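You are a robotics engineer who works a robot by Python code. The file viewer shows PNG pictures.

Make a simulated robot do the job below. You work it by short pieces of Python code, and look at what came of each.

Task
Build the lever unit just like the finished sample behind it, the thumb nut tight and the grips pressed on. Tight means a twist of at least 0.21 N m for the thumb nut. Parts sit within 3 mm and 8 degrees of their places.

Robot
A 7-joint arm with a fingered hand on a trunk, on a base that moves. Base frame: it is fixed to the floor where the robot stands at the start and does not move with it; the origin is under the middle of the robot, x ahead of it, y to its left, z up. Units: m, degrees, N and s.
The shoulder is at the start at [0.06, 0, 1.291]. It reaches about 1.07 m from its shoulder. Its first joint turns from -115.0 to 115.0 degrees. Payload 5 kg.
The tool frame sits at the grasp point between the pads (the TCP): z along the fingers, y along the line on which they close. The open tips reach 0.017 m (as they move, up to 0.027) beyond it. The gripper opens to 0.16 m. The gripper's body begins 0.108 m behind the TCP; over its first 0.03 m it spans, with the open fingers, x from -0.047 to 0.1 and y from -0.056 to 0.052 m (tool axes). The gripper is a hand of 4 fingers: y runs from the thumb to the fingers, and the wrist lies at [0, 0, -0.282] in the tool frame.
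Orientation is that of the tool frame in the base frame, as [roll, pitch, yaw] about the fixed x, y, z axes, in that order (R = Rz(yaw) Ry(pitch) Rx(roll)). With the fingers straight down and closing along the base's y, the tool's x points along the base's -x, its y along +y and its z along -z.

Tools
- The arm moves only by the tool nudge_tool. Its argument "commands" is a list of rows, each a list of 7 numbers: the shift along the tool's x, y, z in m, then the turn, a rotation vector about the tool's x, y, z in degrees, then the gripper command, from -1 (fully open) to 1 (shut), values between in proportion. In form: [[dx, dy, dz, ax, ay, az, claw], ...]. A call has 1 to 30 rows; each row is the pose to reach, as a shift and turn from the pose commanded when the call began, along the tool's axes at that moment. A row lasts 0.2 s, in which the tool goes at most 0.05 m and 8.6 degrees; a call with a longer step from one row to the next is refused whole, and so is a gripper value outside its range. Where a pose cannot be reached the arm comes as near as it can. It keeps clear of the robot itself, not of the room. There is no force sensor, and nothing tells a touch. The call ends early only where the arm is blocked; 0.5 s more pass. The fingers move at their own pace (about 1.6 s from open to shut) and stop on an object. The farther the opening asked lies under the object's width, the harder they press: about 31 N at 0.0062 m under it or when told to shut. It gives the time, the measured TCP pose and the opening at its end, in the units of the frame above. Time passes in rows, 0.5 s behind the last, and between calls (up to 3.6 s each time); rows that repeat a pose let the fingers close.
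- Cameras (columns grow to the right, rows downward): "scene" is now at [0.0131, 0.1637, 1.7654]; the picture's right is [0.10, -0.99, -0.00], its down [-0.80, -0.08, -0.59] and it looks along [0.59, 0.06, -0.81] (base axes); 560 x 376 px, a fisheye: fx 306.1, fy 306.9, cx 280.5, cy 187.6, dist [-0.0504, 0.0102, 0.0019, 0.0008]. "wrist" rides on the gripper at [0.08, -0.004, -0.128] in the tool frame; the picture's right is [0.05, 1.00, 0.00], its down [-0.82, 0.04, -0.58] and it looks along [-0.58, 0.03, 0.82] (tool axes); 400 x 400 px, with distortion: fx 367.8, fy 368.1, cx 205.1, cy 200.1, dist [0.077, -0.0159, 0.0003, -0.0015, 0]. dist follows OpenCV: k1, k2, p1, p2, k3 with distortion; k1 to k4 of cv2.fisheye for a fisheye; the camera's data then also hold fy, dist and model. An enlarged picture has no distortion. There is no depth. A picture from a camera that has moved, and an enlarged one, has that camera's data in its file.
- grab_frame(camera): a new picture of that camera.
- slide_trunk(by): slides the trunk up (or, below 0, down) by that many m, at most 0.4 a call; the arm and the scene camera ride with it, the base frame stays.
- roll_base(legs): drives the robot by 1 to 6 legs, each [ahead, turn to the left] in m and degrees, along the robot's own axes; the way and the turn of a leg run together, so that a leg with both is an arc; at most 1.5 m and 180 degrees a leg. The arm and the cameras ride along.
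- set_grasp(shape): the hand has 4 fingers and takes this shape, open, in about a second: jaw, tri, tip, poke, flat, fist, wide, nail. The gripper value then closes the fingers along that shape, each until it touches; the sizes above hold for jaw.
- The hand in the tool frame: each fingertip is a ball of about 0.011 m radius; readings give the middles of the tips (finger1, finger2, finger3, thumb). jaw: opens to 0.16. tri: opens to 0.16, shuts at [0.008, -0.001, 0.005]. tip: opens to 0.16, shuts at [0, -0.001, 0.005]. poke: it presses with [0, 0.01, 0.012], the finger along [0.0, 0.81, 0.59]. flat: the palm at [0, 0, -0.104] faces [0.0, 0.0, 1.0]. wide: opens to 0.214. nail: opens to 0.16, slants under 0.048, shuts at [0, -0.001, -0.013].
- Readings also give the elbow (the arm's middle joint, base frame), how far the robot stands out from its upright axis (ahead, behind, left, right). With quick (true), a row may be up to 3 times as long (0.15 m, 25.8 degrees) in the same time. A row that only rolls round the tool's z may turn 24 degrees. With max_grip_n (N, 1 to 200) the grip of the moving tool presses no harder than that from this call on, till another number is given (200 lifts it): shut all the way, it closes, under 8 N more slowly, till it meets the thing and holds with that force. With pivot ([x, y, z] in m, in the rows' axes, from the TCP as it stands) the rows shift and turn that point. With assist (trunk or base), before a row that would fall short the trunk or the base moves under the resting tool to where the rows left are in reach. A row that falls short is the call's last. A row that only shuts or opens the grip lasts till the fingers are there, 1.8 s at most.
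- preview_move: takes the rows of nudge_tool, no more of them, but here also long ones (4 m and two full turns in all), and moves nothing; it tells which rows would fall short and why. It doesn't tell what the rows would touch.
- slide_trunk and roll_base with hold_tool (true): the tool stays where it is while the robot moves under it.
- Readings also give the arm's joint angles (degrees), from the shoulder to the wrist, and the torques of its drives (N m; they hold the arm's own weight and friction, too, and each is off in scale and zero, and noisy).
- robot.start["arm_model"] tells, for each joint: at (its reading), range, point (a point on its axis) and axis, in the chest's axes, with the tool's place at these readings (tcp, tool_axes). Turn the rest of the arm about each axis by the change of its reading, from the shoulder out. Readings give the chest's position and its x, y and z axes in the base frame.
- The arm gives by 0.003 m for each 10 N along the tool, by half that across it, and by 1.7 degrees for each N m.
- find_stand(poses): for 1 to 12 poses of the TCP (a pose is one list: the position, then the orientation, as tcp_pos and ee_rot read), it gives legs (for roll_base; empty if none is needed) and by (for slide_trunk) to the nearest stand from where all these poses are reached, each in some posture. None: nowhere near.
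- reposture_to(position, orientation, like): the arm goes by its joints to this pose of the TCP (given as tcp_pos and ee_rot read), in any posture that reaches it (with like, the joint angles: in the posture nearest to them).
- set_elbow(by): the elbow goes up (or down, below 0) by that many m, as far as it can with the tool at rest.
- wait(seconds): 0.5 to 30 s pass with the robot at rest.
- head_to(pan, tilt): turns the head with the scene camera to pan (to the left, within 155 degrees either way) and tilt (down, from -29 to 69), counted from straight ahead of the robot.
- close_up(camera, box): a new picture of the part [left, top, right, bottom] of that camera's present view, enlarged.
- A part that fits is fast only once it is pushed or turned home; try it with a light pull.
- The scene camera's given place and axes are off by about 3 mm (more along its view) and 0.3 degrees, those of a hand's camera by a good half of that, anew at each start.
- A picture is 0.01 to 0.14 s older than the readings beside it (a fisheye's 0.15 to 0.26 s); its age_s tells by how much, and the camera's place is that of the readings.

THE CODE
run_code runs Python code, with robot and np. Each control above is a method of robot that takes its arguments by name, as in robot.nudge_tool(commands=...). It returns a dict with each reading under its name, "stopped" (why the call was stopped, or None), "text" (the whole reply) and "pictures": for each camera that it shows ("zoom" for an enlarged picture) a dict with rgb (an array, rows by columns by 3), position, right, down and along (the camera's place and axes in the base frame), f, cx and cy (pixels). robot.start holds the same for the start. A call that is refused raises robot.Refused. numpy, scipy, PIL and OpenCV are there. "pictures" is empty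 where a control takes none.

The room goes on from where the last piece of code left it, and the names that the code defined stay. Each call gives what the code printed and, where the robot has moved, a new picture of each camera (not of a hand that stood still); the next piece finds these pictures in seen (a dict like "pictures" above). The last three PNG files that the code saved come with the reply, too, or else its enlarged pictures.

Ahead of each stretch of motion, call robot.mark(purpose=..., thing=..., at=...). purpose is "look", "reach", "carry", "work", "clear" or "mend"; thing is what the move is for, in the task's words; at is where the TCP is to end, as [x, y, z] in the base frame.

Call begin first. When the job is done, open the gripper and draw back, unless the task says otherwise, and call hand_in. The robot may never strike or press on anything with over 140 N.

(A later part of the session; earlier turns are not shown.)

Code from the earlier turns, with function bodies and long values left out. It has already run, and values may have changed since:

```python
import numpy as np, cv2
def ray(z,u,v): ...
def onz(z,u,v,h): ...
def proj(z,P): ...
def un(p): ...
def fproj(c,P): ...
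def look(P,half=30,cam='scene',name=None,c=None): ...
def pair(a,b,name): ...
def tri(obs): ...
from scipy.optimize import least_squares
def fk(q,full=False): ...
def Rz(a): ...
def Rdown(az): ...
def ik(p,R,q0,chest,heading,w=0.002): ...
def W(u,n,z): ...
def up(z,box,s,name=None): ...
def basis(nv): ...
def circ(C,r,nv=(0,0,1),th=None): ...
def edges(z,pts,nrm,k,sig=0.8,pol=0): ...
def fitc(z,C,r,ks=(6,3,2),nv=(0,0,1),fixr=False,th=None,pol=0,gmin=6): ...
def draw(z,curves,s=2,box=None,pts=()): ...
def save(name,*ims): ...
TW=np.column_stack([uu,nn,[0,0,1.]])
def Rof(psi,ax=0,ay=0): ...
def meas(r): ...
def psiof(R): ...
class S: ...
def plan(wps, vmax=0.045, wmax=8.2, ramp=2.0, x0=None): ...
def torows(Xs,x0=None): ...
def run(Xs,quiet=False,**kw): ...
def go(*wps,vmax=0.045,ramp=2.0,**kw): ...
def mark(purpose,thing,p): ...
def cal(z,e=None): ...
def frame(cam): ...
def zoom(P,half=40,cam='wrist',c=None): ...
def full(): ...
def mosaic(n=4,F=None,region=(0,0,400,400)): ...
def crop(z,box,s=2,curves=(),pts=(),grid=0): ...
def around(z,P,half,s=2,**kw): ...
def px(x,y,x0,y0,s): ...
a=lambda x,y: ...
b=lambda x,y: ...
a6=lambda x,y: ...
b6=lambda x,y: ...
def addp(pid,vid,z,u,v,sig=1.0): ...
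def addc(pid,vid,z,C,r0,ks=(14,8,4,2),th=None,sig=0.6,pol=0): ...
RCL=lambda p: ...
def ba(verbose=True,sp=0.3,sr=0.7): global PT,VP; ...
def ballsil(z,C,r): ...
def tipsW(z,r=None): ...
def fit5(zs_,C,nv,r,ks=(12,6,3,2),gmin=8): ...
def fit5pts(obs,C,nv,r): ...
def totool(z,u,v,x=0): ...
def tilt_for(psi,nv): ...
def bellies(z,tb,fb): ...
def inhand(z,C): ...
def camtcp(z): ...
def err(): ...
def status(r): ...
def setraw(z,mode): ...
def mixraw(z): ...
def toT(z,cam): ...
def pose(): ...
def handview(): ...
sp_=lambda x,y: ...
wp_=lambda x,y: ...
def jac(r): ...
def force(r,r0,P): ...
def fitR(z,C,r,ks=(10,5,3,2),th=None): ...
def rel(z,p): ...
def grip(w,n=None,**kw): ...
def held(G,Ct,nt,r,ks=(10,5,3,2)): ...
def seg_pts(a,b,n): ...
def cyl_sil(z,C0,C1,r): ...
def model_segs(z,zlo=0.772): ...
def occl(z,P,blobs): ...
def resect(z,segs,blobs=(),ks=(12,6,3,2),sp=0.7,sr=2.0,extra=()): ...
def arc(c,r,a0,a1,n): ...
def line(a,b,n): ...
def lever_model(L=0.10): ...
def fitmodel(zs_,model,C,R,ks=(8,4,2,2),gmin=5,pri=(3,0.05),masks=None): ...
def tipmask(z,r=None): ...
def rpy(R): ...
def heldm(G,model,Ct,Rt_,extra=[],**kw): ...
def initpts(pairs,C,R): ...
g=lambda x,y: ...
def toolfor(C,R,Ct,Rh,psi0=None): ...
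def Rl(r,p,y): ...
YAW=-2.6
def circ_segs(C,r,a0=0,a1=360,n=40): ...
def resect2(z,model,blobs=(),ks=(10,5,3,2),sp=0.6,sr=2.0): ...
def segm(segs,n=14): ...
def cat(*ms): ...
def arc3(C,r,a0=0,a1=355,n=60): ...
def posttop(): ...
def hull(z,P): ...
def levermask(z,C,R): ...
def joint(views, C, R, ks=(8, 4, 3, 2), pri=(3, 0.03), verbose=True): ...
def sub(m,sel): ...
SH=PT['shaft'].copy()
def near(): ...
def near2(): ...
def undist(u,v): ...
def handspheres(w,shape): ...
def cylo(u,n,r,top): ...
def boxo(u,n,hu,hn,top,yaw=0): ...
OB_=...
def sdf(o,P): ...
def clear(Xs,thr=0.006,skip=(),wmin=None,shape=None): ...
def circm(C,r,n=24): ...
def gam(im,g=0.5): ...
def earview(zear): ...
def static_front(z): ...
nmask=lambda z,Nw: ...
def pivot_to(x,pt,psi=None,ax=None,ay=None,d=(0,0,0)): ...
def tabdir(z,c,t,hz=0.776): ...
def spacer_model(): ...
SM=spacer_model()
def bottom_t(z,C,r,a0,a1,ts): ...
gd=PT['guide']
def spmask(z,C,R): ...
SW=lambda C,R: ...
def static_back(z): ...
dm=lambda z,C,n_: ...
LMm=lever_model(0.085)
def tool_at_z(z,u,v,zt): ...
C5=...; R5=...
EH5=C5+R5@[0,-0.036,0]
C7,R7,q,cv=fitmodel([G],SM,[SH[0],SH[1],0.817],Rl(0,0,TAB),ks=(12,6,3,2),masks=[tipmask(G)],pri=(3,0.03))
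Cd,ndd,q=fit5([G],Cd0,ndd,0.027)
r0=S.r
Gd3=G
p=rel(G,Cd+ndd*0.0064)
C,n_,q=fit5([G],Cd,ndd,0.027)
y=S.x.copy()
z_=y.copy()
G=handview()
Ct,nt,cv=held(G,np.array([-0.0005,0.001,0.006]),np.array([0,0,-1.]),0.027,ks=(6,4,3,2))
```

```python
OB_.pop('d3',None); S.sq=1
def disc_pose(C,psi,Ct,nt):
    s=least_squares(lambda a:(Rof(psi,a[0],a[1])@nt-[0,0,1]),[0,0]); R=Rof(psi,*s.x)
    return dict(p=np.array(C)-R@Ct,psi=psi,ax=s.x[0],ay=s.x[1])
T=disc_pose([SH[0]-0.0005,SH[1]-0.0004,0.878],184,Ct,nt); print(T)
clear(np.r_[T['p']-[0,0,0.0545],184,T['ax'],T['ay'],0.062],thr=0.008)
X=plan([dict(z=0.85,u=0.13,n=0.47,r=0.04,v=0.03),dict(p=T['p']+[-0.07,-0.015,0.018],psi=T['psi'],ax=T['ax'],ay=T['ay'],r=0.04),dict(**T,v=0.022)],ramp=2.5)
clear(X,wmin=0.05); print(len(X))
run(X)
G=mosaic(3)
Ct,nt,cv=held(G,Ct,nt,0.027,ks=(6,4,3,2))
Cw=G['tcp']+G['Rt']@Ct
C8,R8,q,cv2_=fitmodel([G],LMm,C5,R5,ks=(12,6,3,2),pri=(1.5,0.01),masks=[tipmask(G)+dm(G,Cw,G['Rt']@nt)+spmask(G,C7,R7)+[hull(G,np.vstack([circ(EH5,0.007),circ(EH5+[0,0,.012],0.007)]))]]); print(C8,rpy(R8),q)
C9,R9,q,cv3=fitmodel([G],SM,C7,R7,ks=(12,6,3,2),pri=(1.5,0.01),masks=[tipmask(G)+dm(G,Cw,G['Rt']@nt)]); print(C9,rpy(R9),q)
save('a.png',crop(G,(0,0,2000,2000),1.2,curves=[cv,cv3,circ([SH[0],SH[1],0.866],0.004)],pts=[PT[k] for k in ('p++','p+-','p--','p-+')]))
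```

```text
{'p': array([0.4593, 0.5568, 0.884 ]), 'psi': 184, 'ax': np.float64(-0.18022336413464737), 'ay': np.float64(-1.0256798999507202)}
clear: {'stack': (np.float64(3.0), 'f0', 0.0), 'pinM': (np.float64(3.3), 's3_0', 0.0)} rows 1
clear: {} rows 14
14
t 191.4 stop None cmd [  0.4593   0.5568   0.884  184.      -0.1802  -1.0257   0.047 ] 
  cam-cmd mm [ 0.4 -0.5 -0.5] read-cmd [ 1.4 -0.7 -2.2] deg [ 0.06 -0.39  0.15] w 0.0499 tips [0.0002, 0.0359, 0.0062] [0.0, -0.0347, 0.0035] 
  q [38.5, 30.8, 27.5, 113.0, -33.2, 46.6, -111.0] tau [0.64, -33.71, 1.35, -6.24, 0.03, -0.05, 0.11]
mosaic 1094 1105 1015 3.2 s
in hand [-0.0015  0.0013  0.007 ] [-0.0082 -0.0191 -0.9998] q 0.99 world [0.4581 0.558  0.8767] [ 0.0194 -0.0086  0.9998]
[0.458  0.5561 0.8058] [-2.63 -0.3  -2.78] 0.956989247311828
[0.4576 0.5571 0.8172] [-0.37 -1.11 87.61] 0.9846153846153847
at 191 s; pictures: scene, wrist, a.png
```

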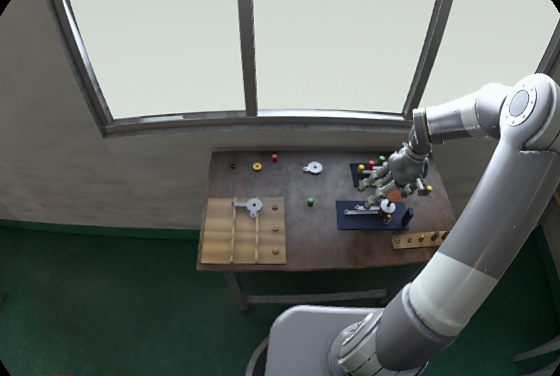

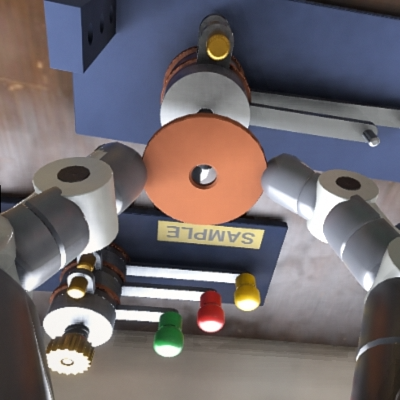

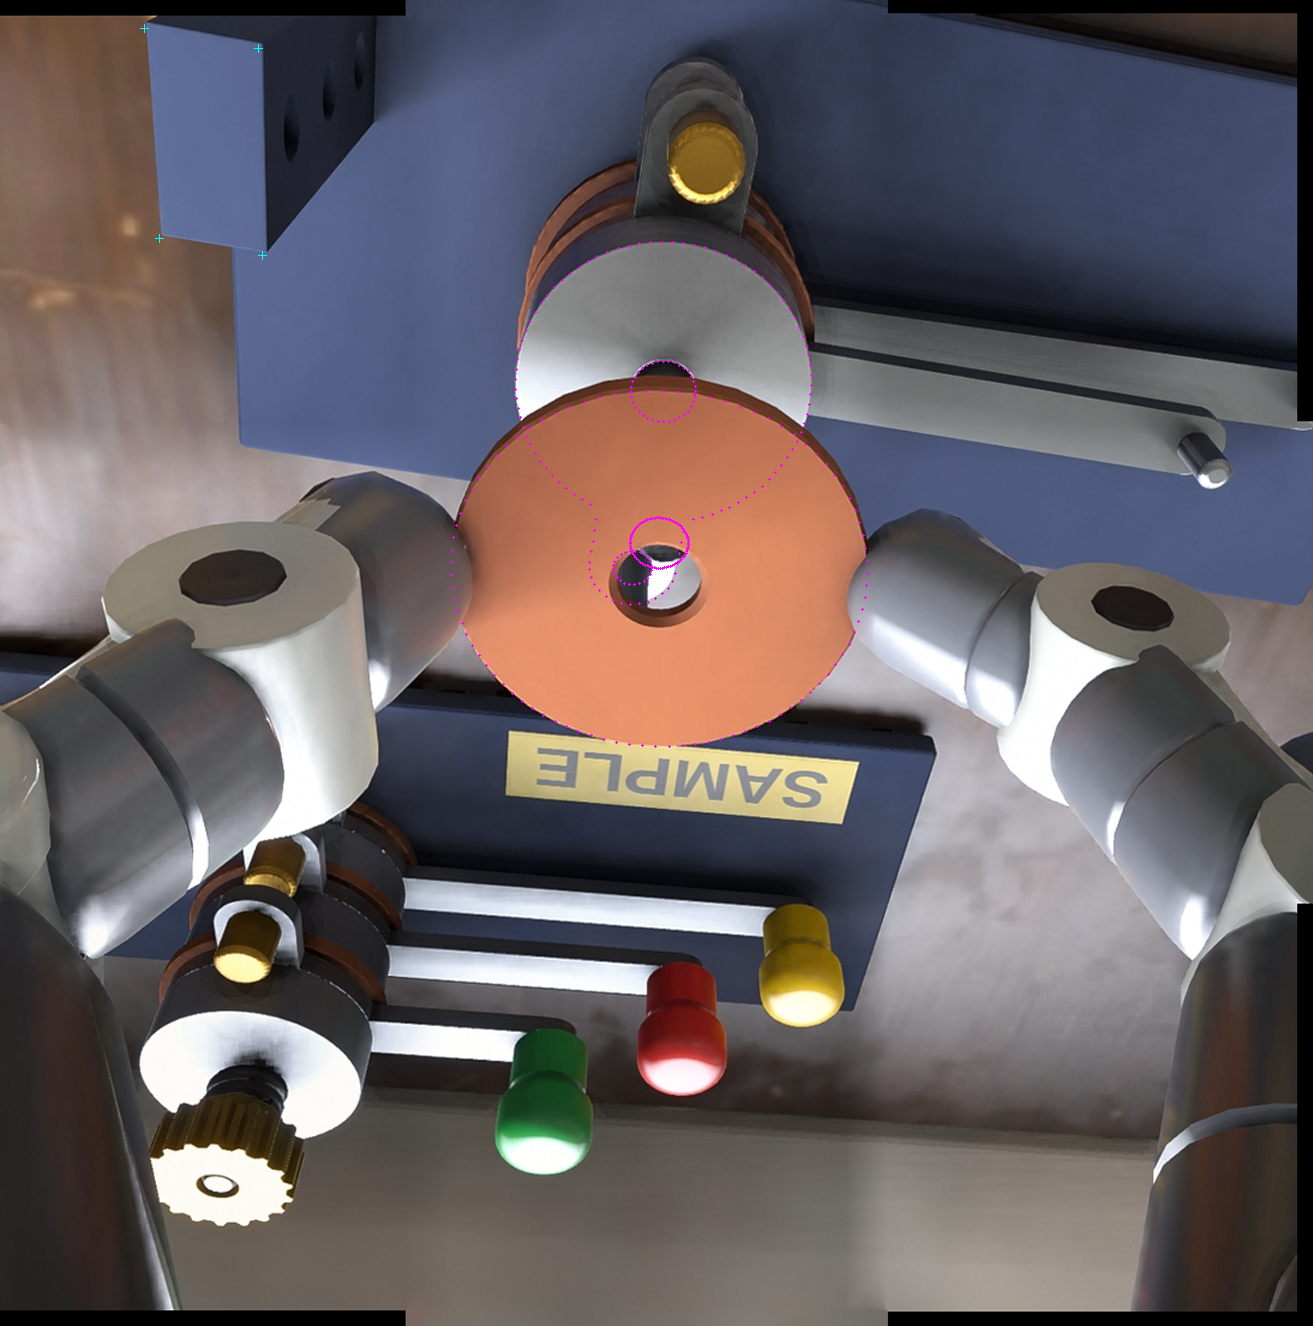

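```python
Gsam=mosaic(4)
Ctm=np.array([-0.0011,0.0014,0.0065]); ntm=np.array([-0.012,-0.008,-1.]); ntm/=np.linalg.norm(ntm)
T=disc_pose([0.4577,0.5574,0.859],179,Ctm,ntm); T['p']=rel(G,T['p']); print(T)
clear(np.r_[T['p']-[0,0,0.0355],179,T['ax'],T['ay'],0.062],thr=0.012)
go(T|dict(p=T['p']+[0,0,0.013],r=0.002,v=0.005),T|dict(v=0.006))
G=handview()
Ct,nt,cv=held(G,Ct,nt,0.027,ks=(6,4,3,2))
save('a.png',crop(G,(0,0,2000,2000),1.5,curves=[cv]))
```

```text
mosaic 1428 1443 1328 6.6 s
{'p': array([0.4588, 0.5564, 0.8658]), 'psi': 179, 'ax': np.float64(0.458356458000295), 'ay': np.float64(-0.6874943572831198)}
clear: {'post': (np.float64(5.3), 't1', 0.0), 'stack': (np.float64(3.4), 'f0', 0.0), 'armM': (np.float64(9.4), 'f0', 0.0), 'pinM': (np.float64(10.3), 's3_0', 0.0)} rows 1
t 193.1 stop None cmd [  0.4588   0.5564   0.8658 179.       0.4584  -0.6875   0.047 ] 
  cam-cmd mm [ 0.  -0.9  0.8] read-cmd [ 0.9  0.1 -0.9] deg [-0.15 -0.24  0.16] w 0.0499 tips [0.0002, 0.0359, 0.0062] [0.0, -0.0347, 0.0035] 
  q [36.0, 32.4, 24.9, 113.2, -33.6, 44.5, -104.1] tau [-0.74, -33.02, 1.82, -6.56, -0.06, 0.16, 0.1]
mosaic 763 688 1124 1.1 s
in hand [-0.0016  0.0014  0.0072] [-0.0065 -0.0195 -0.9998] q 0.96 world [0.4576 0.5577 0.859 ] [ 0.0093 -0.0043  0.9999]
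at 193 s; pictures: scene, wrist, a.png
```

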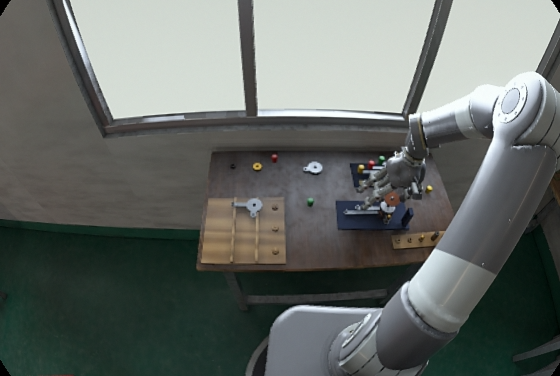

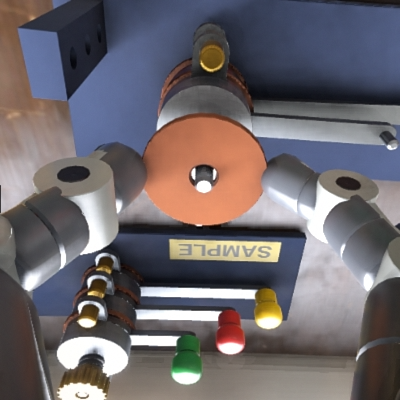

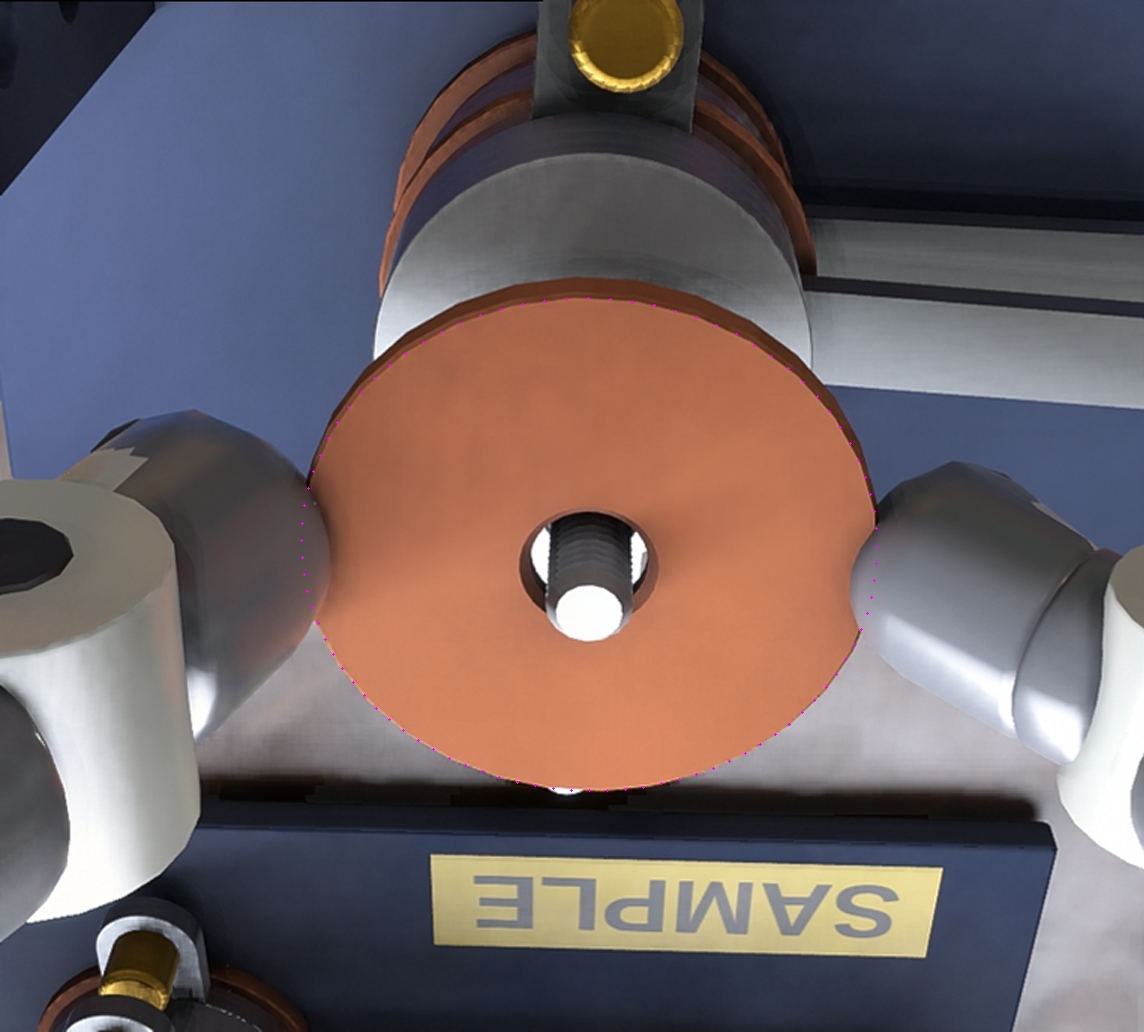

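```python
go(dict(d=(0,0,-0.012),r=0.002,v=0.005),dict(d=(0,0,-0.0245),v=0.009))
G=handview()
Ct2,nt2,cv=held(G,Ct,nt,0.027,ks=(6,4,3,2)); im0=crop(G,(0,0,2000,2000),1.1,curves=[cv])
if np.linalg.norm(Ct2-Ct)<0.002 and np.linalg.norm(nt2-nt)<0.06:
    grip(0.062); S.sq=0
G=handview()
C,n_,q=fit5([G],[SH[0],SH[1],0.821],[0,0,1],0.027,ks=(8,4,3,2)); print(C,n_,q)
save('a.png',im0,crop(G,(0,0,2000,2000),1.1,curves=[circ(C,0.027,n_)]))
```

```text
t 194.9 stop None cmd [  0.4588   0.5564   0.8293 179.       0.4584  -0.6875   0.047 ] 
  cam-cmd mm [ 0.9 -0.9 -0.6] read-cmd [-0.  -1.1 -1.5] deg [-0.2  -0.15  0.02] w 0.0499 tips [0.0002, 0.0359, 0.0062] [0.0, -0.0347, 0.0035] 
  q [34.1, 36.4, 22.7, 113.2, -35.0, 39.9, -100.6] tau [-0.42, -35.5, 1.99, -5.69, -0.05, 0.02, 0.15]
mosaic 763 688 1124 1.4 s
in hand [-0.001   0.0011  0.0064] [-0.0127 -0.0389 -0.9992] q 0.95 world [0.4583 0.557  0.8226] [0.0296 0.0019 0.9996]
t 196.4 stop None cmd [  0.4588   0.5564   0.8293 179.       0.4584  -0.6875   0.062 ] 
  cam-cmd mm [ 0.9 -0.9 -0.4] read-cmd [-0.  -1.1 -1.3] deg [-0.18 -0.15  0.05] w 0.0618 tips [-0.0009, 0.0413, 0.0058] [0.0004, -0.0425, 0.0042] 
  q [34.1, 36.4, 22.7, 113.2, -35.0, 39.9, -100.7] tau [0.42, -35.18, 1.63, -5.72, 0.03, 0.0, 0.12]
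mosaic 763 688 1124 1.2 s
[0.4584 0.5574 0.8202] [0.0153 0.0085 0.9998] 0.9657534246575342
at 196 s; pictures: scene, wrist, a.png
```

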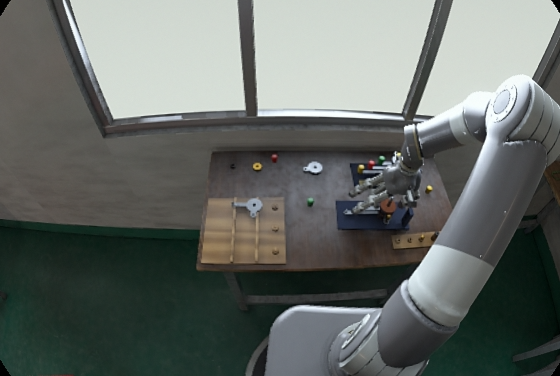

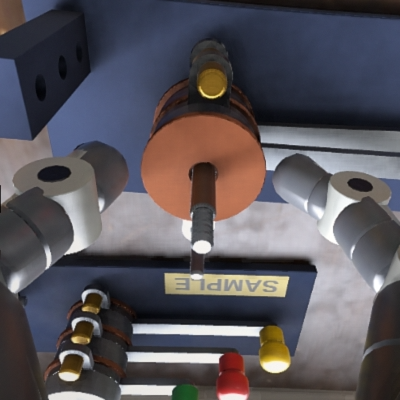

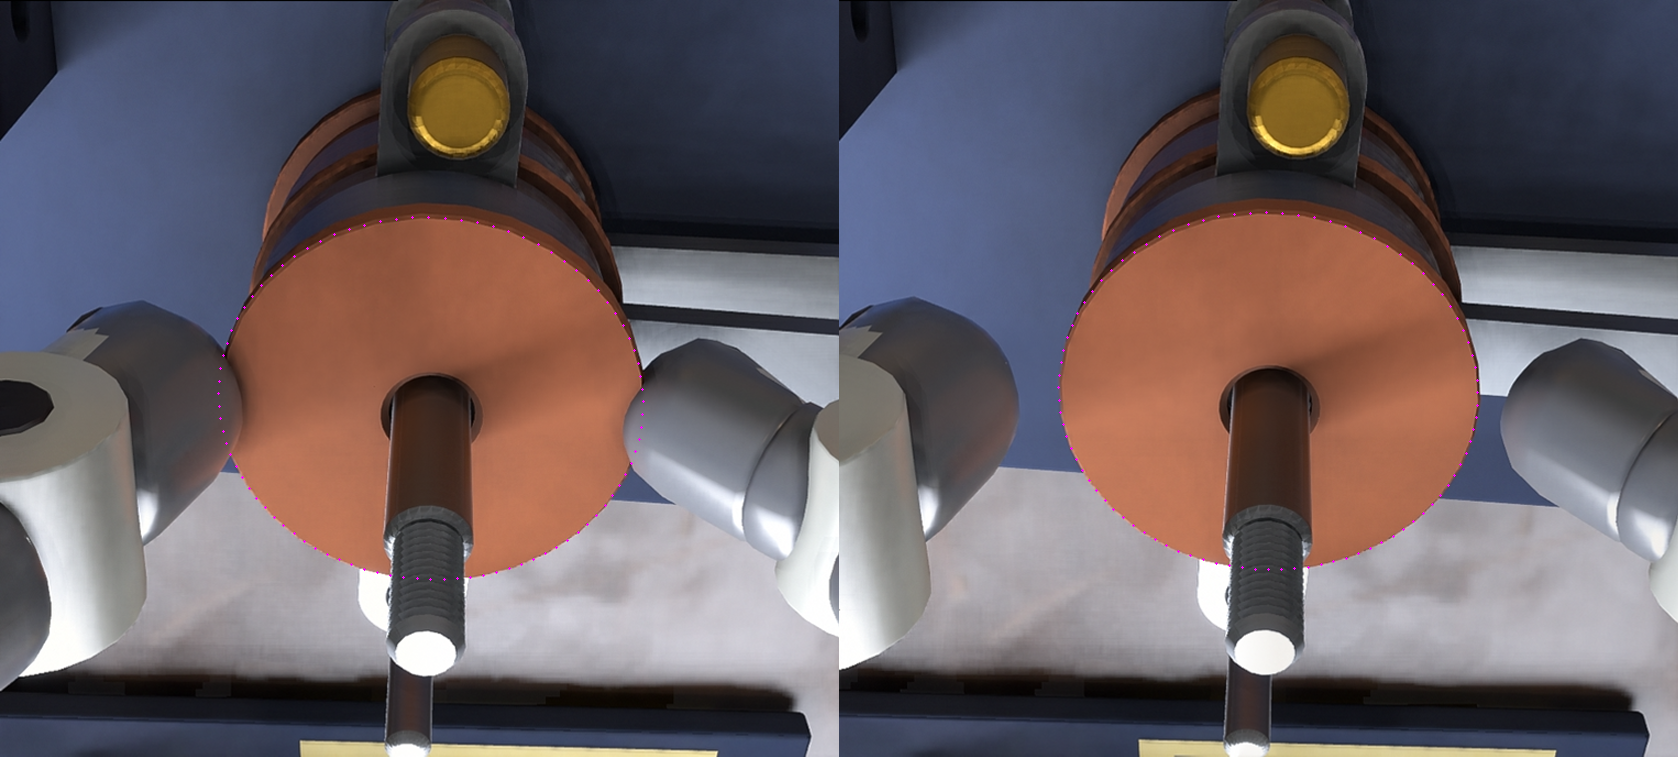

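```python
OB_['stack']=cylo(SH[0],SH[1],0.027,0.8205)
LMs=lever_model(0.058)
Cs0,Rs0,q,cv=fitmodel([Gd3],LMs,[0.0334,0.5972,0.783],Rl(0,0,0),ks=(16,8,4,2),masks=[tipmask(Gd3)],pri=(3,0.03)); print(Cs0,rpy(Rs0),q)
hov=np.array([Cs0[0]-0.0325,Cs0[1],0.815])
X=plan([dict(z=0.878,r=0.012,v=0.03),dict(u=0.42,n=0.56,z=0.905,psi=172,r=0.03),dict(u=0.05,n=0.595,z=0.86,psi=95,ax=-3.5,ay=0,w=0.024,r=0.04),dict(p=hov,psi=90,v=0.025)])
clear(X,thr=0.008); print(len(X))
mark('reach','short lever',hov-[0,0,0.027])
run(X,max_grip_n=26)
G=mosaic(3)
Cl,Rl_,q,cv=fitmodel([G],LMs,Cs0,Rs0,ks=(16,8,4,2),masks=[tipmask(G)],pri=(3,0.03)); print(Cl,rpy(Rl_),q)
save('a.png',crop(G,(0,0,2000,2000),1.2,curves=[cv]))
```

```text
[0.0306 0.5999 0.7813] [ 5.59 10.26  3.64] 0.7884615384615384
clear: {'stack': (np.float64(4.8), 'f0', 0.0)} rows 17
17
t 200.3 stop None cmd [-0.0019  0.5999  0.815  90.     -3.5     0.      0.024 ] 
  cam-cmd mm [-0.8 -0.8  0.8] read-cmd [ 2.1 -1.5 -1.7] deg [0.08 0.02 0.22] w 0.0251 tips [-0.0001, 0.0221, 0.0069] [-0.0002, -0.0248, 0.0037] 
  q [-30.3, 42.3, 7.1, 100.2, -21.9, 40.7, 27.4] tau [0.32, -42.29, 0.34, -7.04, 0.02, -0.28, 0.08]
mosaic 1094 1105 1015 3.1 s
[0.0304 0.5964 0.7837] [17.99 13.93  6.84] 0.8
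at 200 s; pictures: scene, wrist, a.png
```

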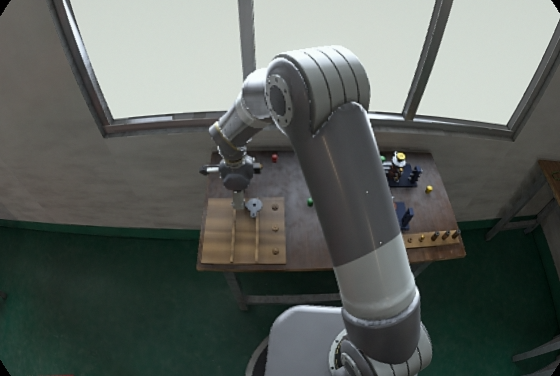

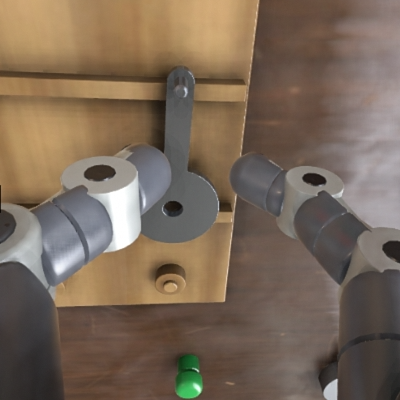

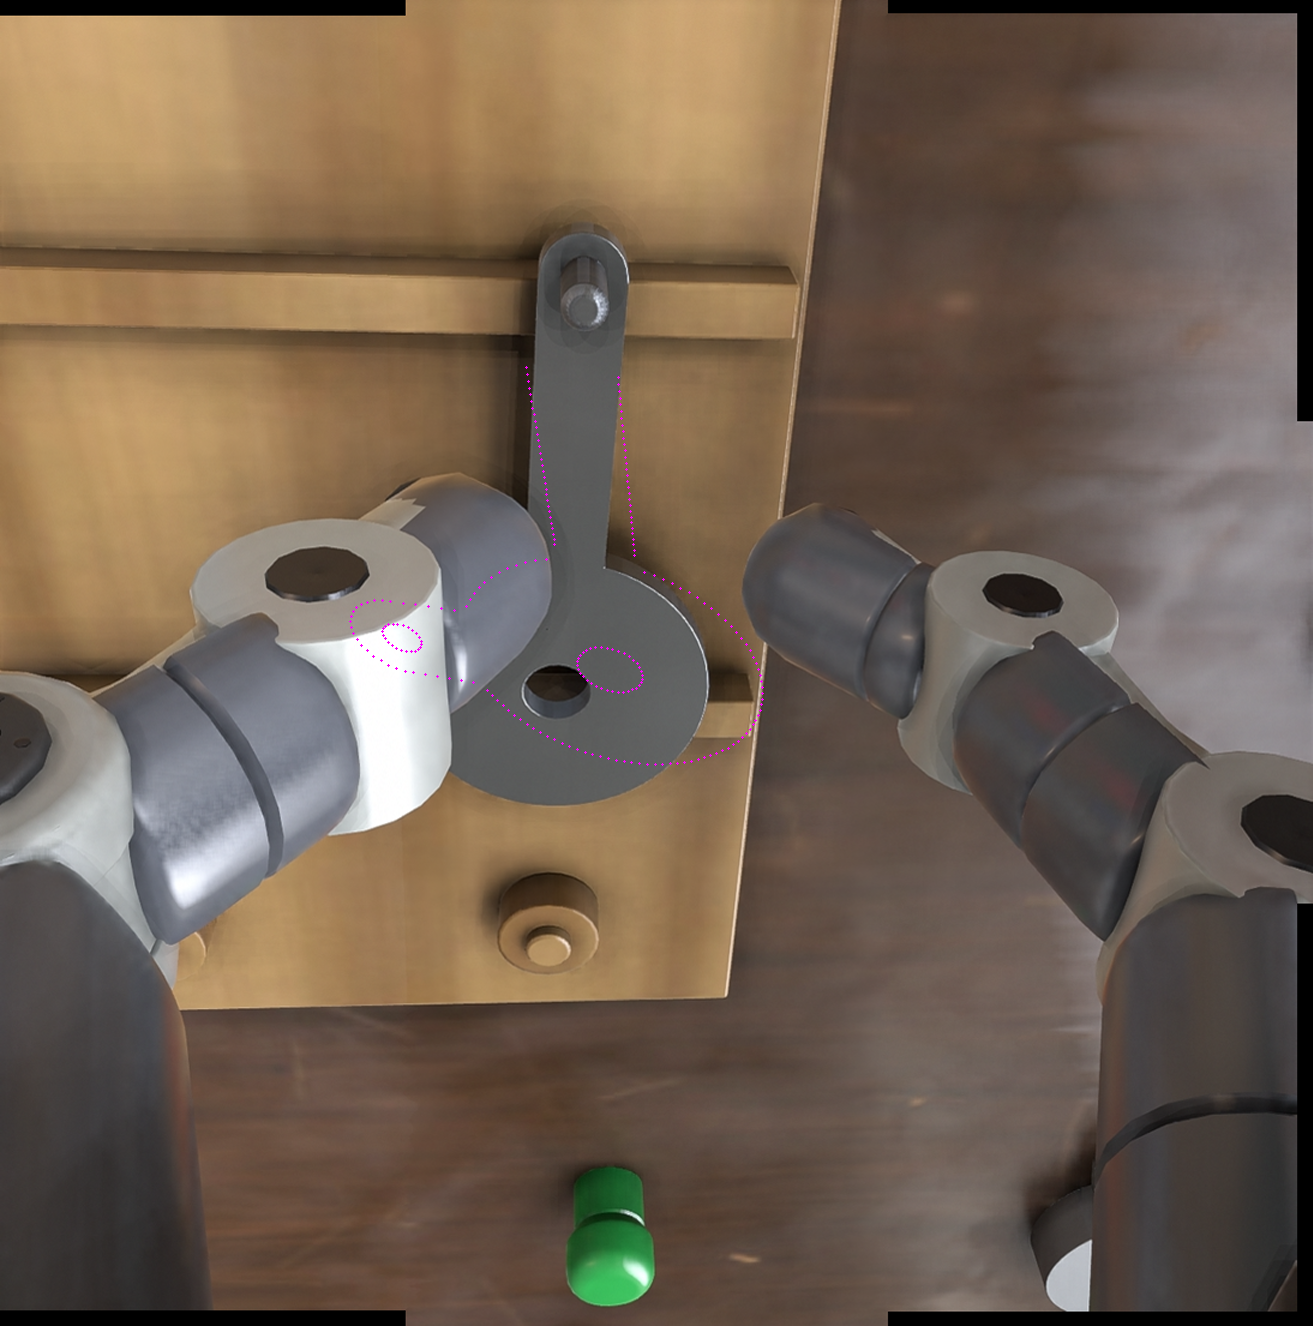

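```python
c0=onz(G,557/1.2,692/1.2,0.7825); pn=onz(G,584/1.2,280/1.2,0.7825); d=c0-pn; yw=np.degrees(np.arctan2(d[1],d[0])); print(c0,pn,yw,np.linalg.norm(d))
Cl,Rl_,q,cv=fitmodel([G],LMs,c0,Rl(0,0,yw),ks=(8,4,2),masks=[tipmask(G)],pri=(3,0.02)); print(Cl,rpy(Rl_),q)
Gls=G
save('a.png',crop(G,(200,100,800,800),1.8,curves=[cv]))
```

```text
[0.0358 0.588  0.7825] [-0.0322  0.5913  0.7825] -2.809529127313263 0.0680291932354232
[0.0357 0.588  0.7825] [-0.44  0.22 -2.64] 0.9870967741935484
at 200 s; pictures: a.png
```

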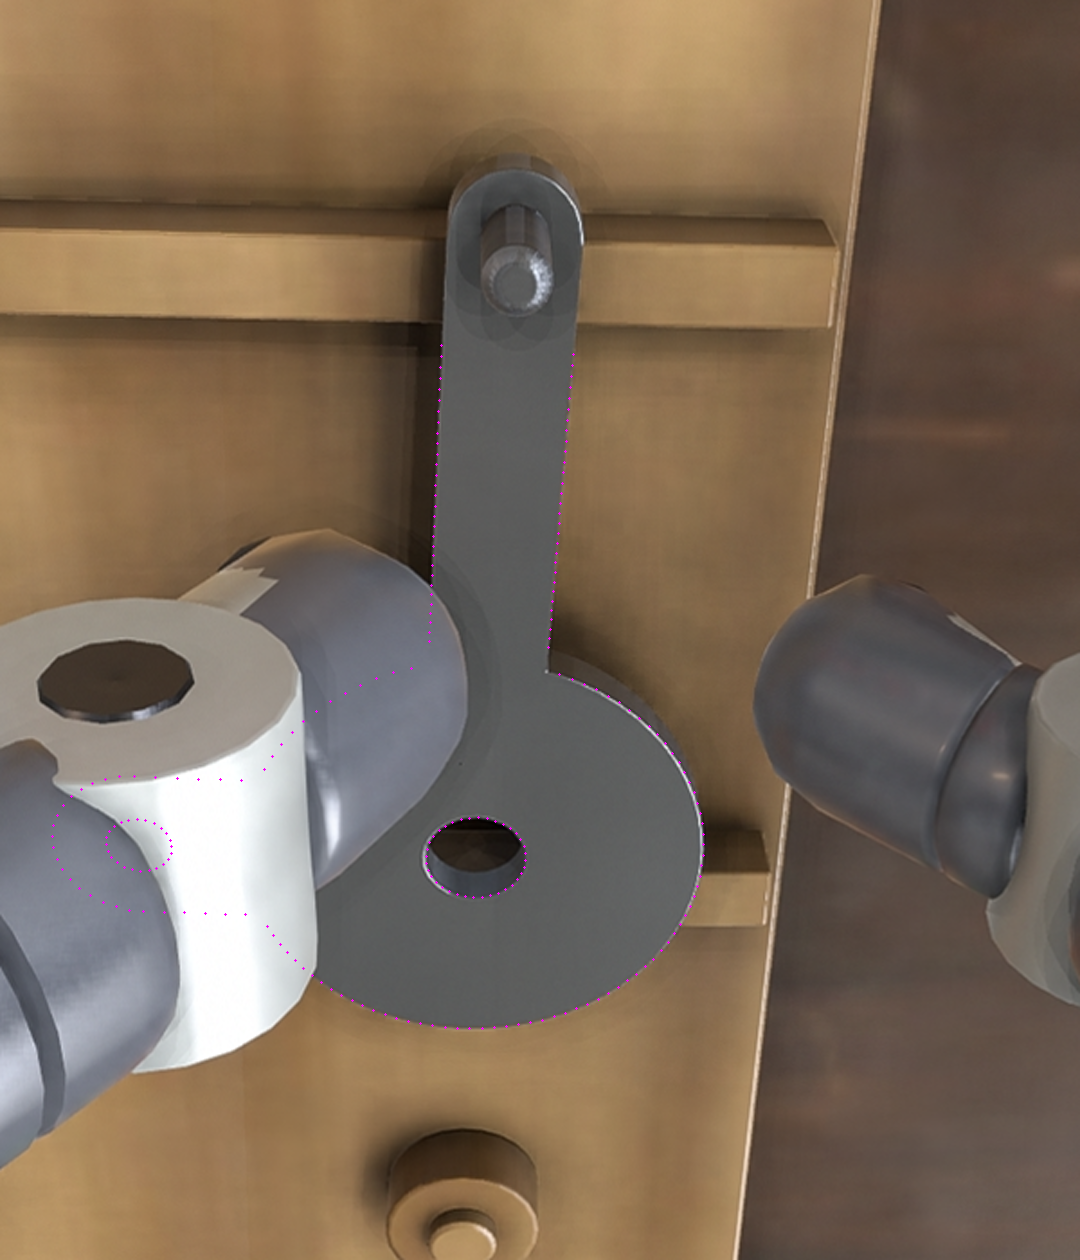

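```python
p=rel(G,Cl+Rl(0,0,-2.64)@np.array([-0.0322,0.0,0.0]))+[0,0,0.0046]; print(p)
go(dict(p=p+[0,0,0.017],psi=87.4,ax=-1.5,r=0.006,v=0.012),dict(p=p,v=0.01))
G=handview()
C,R,q,cv=fitmodel([G],LMs,Cl,Rl_,masks=[tipmask(G)],pri=(3,0.02)); print(C,rpy(R),q,inhand(G,C))
print([t.round(4) for t in tipsW(G)])
save('a.png',crop(G,(0,0,2000,2000),1.5,curves=[cv]))
```

```text
[0.0039 0.5899 0.7868]
t 201.6 stop None cmd [ 0.0039  0.5899  0.7868 87.4    -1.5     0.      0.024 ] 
  cam-cmd mm [-0.9 -0.2  1.7] read-cmd [ 0.4 -1.   0.2] deg [-0.15  0.09  0.02] w 0.0251 tips [-0.0001, 0.0221, 0.0069] [-0.0002, -0.0248, 0.0037] 
  q [-29.9, 45.1, 6.9, 100.1, -20.3, 39.8, 29.0] tau [0.63, -36.89, 0.48, -6.13, 0.05, -0.47, 0.12]
mosaic 763 688 1124 1.1 s
[0.0359 0.5883 0.7822] [-0.02  0.48 -2.67] 0.9675675675675676 [-0.0325 -0.0002  0.0054]
[array([-0.0219,  0.7143,  0.8049]), array([0.0046, 0.612 , 0.7812]), array([0.0397, 0.7128, 0.8055]), array([0.0026, 0.5651, 0.7833])]
at 202 s; pictures: scene, wrist, a.png
```

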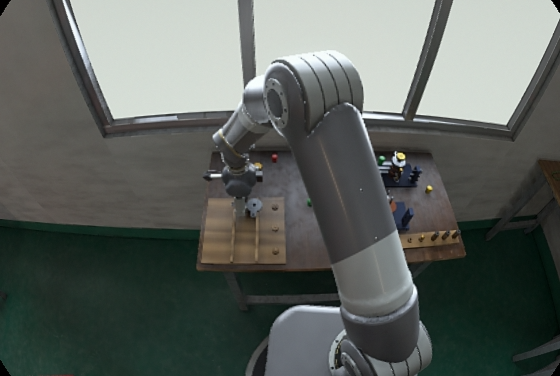

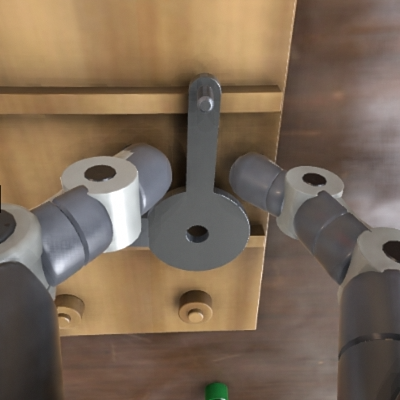

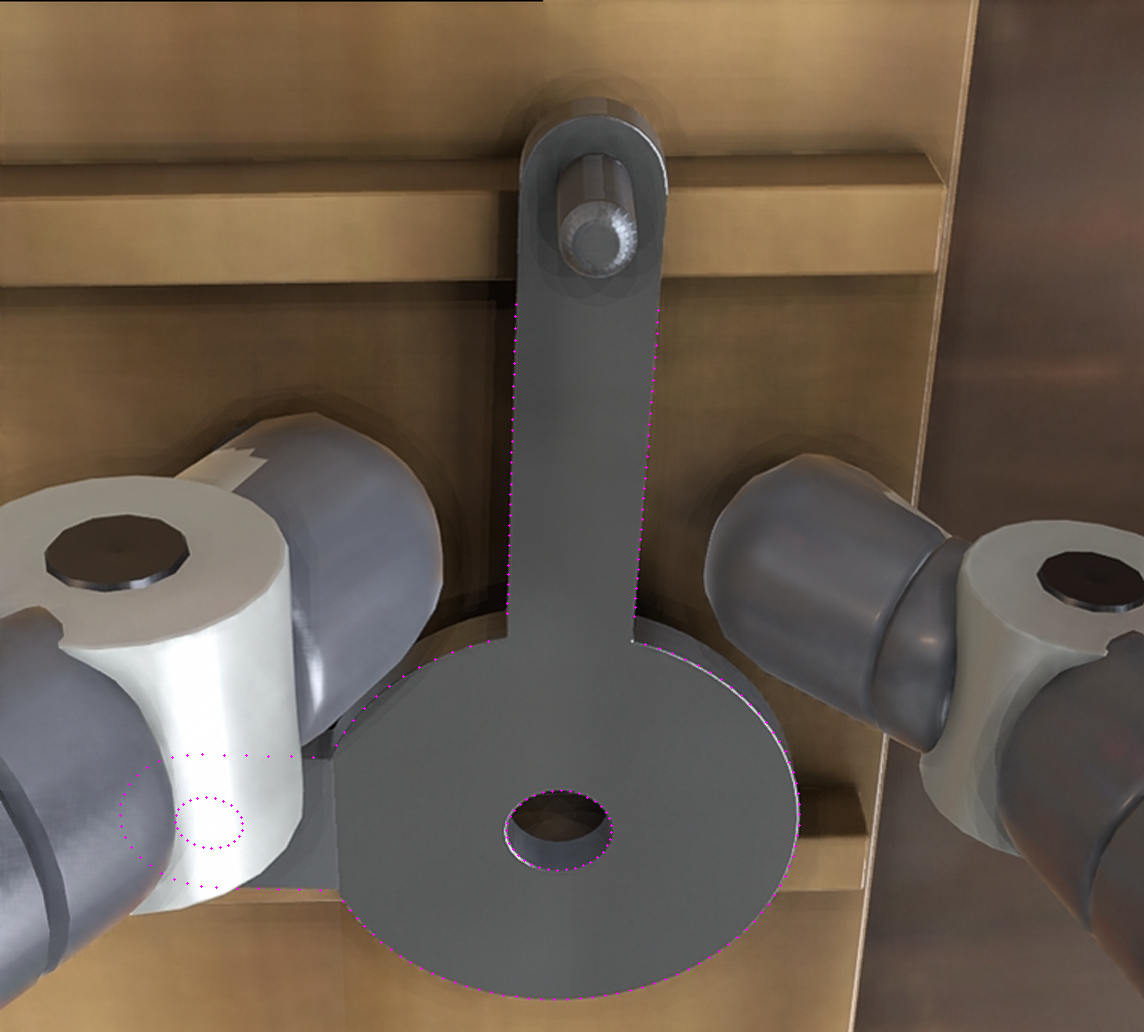

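```python
x=S.x.copy(); x[2]-=0.0008; x[0]+=0.0006; x[1]+=0.0003
y=x.copy(); y[6]=0.0
run([x,y],max_grip_n=26)
G=handview(); im0=crop(G,(0,0,2000,2000),1.2)
if 0.007<S.r['width']<0.012:
    mark('carry','short lever',(0.425,0.559,0.832))
    go(dict(d=(0,0,0.012),v=0.007))
G=handview()
Ct,Rh,cv=heldm(G,LMs,np.array([-0.0325,-0.0005,0.0065]),G['Rt'].T@Rl(0,2.5,-1.8),ks=(24,16,8,4,2),pri=(3,0.08))
print(S.r['fingertips'])
save('a.png',im0,crop(G,(0,0,2000,2000),1.2,curves=[cv]))
```

```text
t 203.5 stop None cmd [ 0.0045  0.5902  0.786  87.4    -1.5     0.      0.    ] 
  cam-cmd mm [-1.7 -1.2  2.5] read-cmd [-0.2 -0.9  0.5] deg [-0.28  0.08 -0.01] w 0.0091 tips [0.0, 0.0114, 0.0049] [-0.0003, -0.0158, 0.003] 
  q [-29.8, 45.2, 7.1, 99.9, -20.2, 40.0, 28.8] tau [1.59, -38.54, -0.44, -6.02, -0.3, -0.76, 0.17]
mosaic 763 688 1124 1.8 s
t 204.6 stop None cmd [ 0.0045  0.5902  0.798  87.4    -1.5     0.      0.    ] 
  cam-cmd mm [-2.   0.5 -0.8] read-cmd [ 0.5 -0.4 -0.8] deg [0.08 0.03 0.  ] w 0.0091 tips [0.0, 0.0114, 0.0049] [-0.0003, -0.0158, 0.003] 
  q [-29.8, 44.0, 7.0, 100.3, -20.3, 40.6, 28.6] tau [-0.24, -41.76, 0.9, -7.55, -0.11, 0.03, 0.01]
mosaic 763 688 1124 1.5 s
in hand [-0.0334 -0.0004  0.0076] world [0.0369 0.5887 0.7899] rpy [ 0.41  3.44 -2.44] q 0.98
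[[0.0297, 0.1017, 0.0013], [0.0, 0.0114, 0.0049], [-0.0302, 0.0954, 0.0039], [-0.0003, -0.0158, 0.003]]
at 205 s; pictures: scene, wrist, a.png
```

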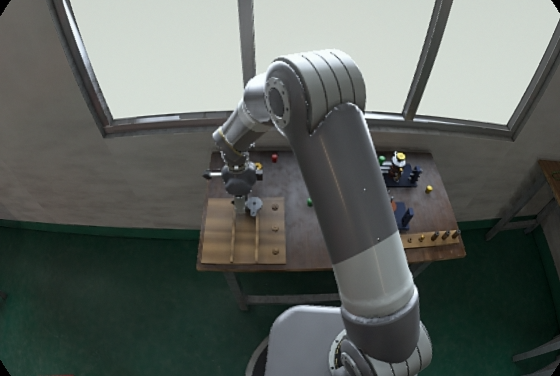

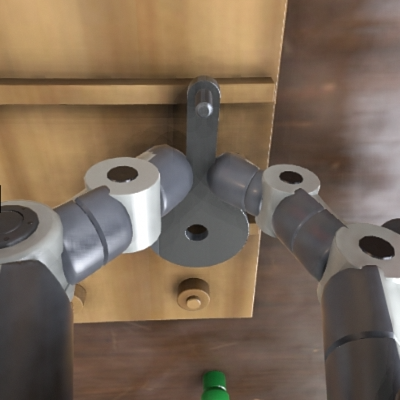

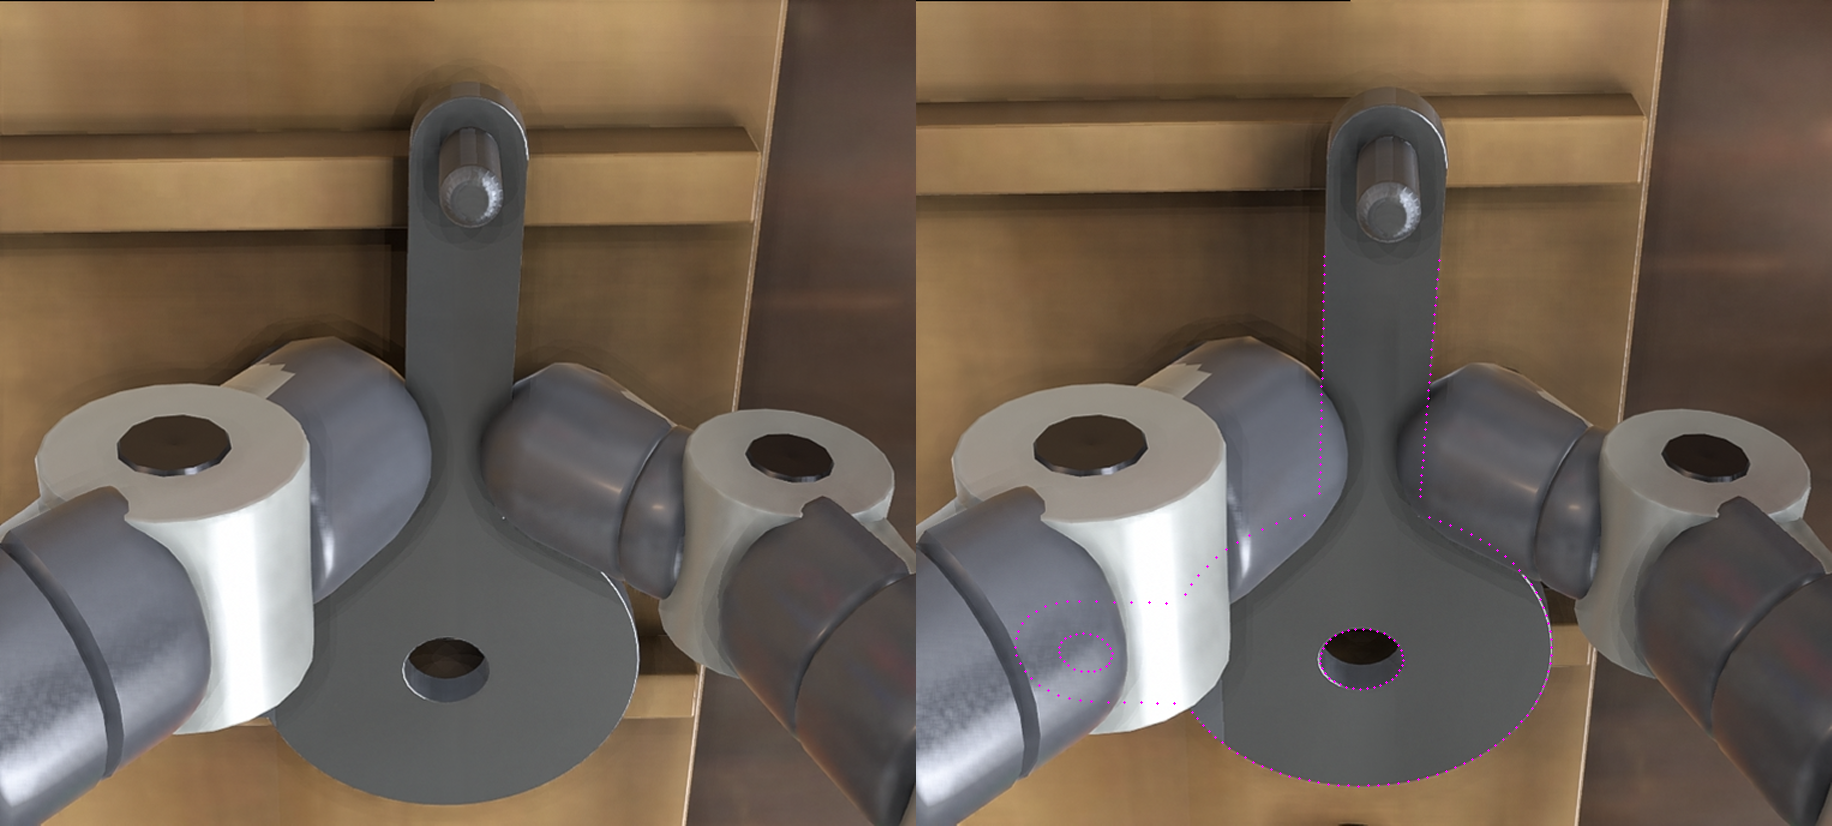

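```python
T=toolfor([SH[0]-0.0003,SH[1]-0.0001,0.880],Rl(0,0,YAW+0.3),Ct,Rh); print(T)
for k in ('ls','lsarm','lspin'): OB_.pop(k,None)
S.sq=1
X=plan([dict(z=0.87,u=0.03,r=0.05,v=0.025),dict(p=T['p']+[-0.06,0.003,0.012],psi=T['psi'],ax=T['ax'],ay=T['ay'],r=0.04,v=0.04),dict(**T,v=0.02)],ramp=3)
clear(X,wmin=0.01,skip=('tray','railL','railR')); print(len(X))
run(X)
G=mosaic(3,region=(60,20,360,320))
Ct,Rh,cv=heldm(G,LMs,Ct,Rh,ks=(24,16,8,4,2),pri=(3,0.1))
Cw,Rw=G['tcp']+G['Rt']@Ct,G['Rt']@Rh
save('a.png',crop(G,(0,0,2000,2000),1.2,curves=[cv,circ([SH[0],SH[1],0.866],0.004),circ([gd[0],gd[1],0.847],0.0025),circ([SH[0],SH[1],0.8202],0.027)],pts=[PT[k] for k in ('p++','p+-','p--','p-+')]))
```

```text
{'p': array([0.424 , 0.5595, 0.8856]), 'psi': np.float64(87.56825879504646), 'ax': np.float64(-1.1417815847782473), 'ay': np.float64(-3.4243904702722525)}
clear: {} rows 18
18
t 208.7 stop None cmd [ 0.424   0.5595  0.8856 87.5683 -1.1418 -3.4244  0.    ] 
  cam-cmd mm [ 0.3 -1.1  0. ] read-cmd [ 2.1 -0.7 -1.7] deg [ 0.08 -0.11 -0.04] w 0.009 tips [0.0, 0.0114, 0.0049] [-0.0003, -0.0158, 0.003] 
  q [11.5, 26.2, 2.2, 115.9, -17.9, 41.9, -18.7] tau [0.01, -33.16, -0.86, -7.48, -0.09, -0.12, 0.11]
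mosaic 1109 1109 1320 2.9 s
in hand [-0.0333 -0.0005  0.0082] world [0.4579 0.5572 0.8794] rpy [ 0.61  1.07 -2.53] q 0.93
at 209 s; pictures: scene, wrist, a.png
```

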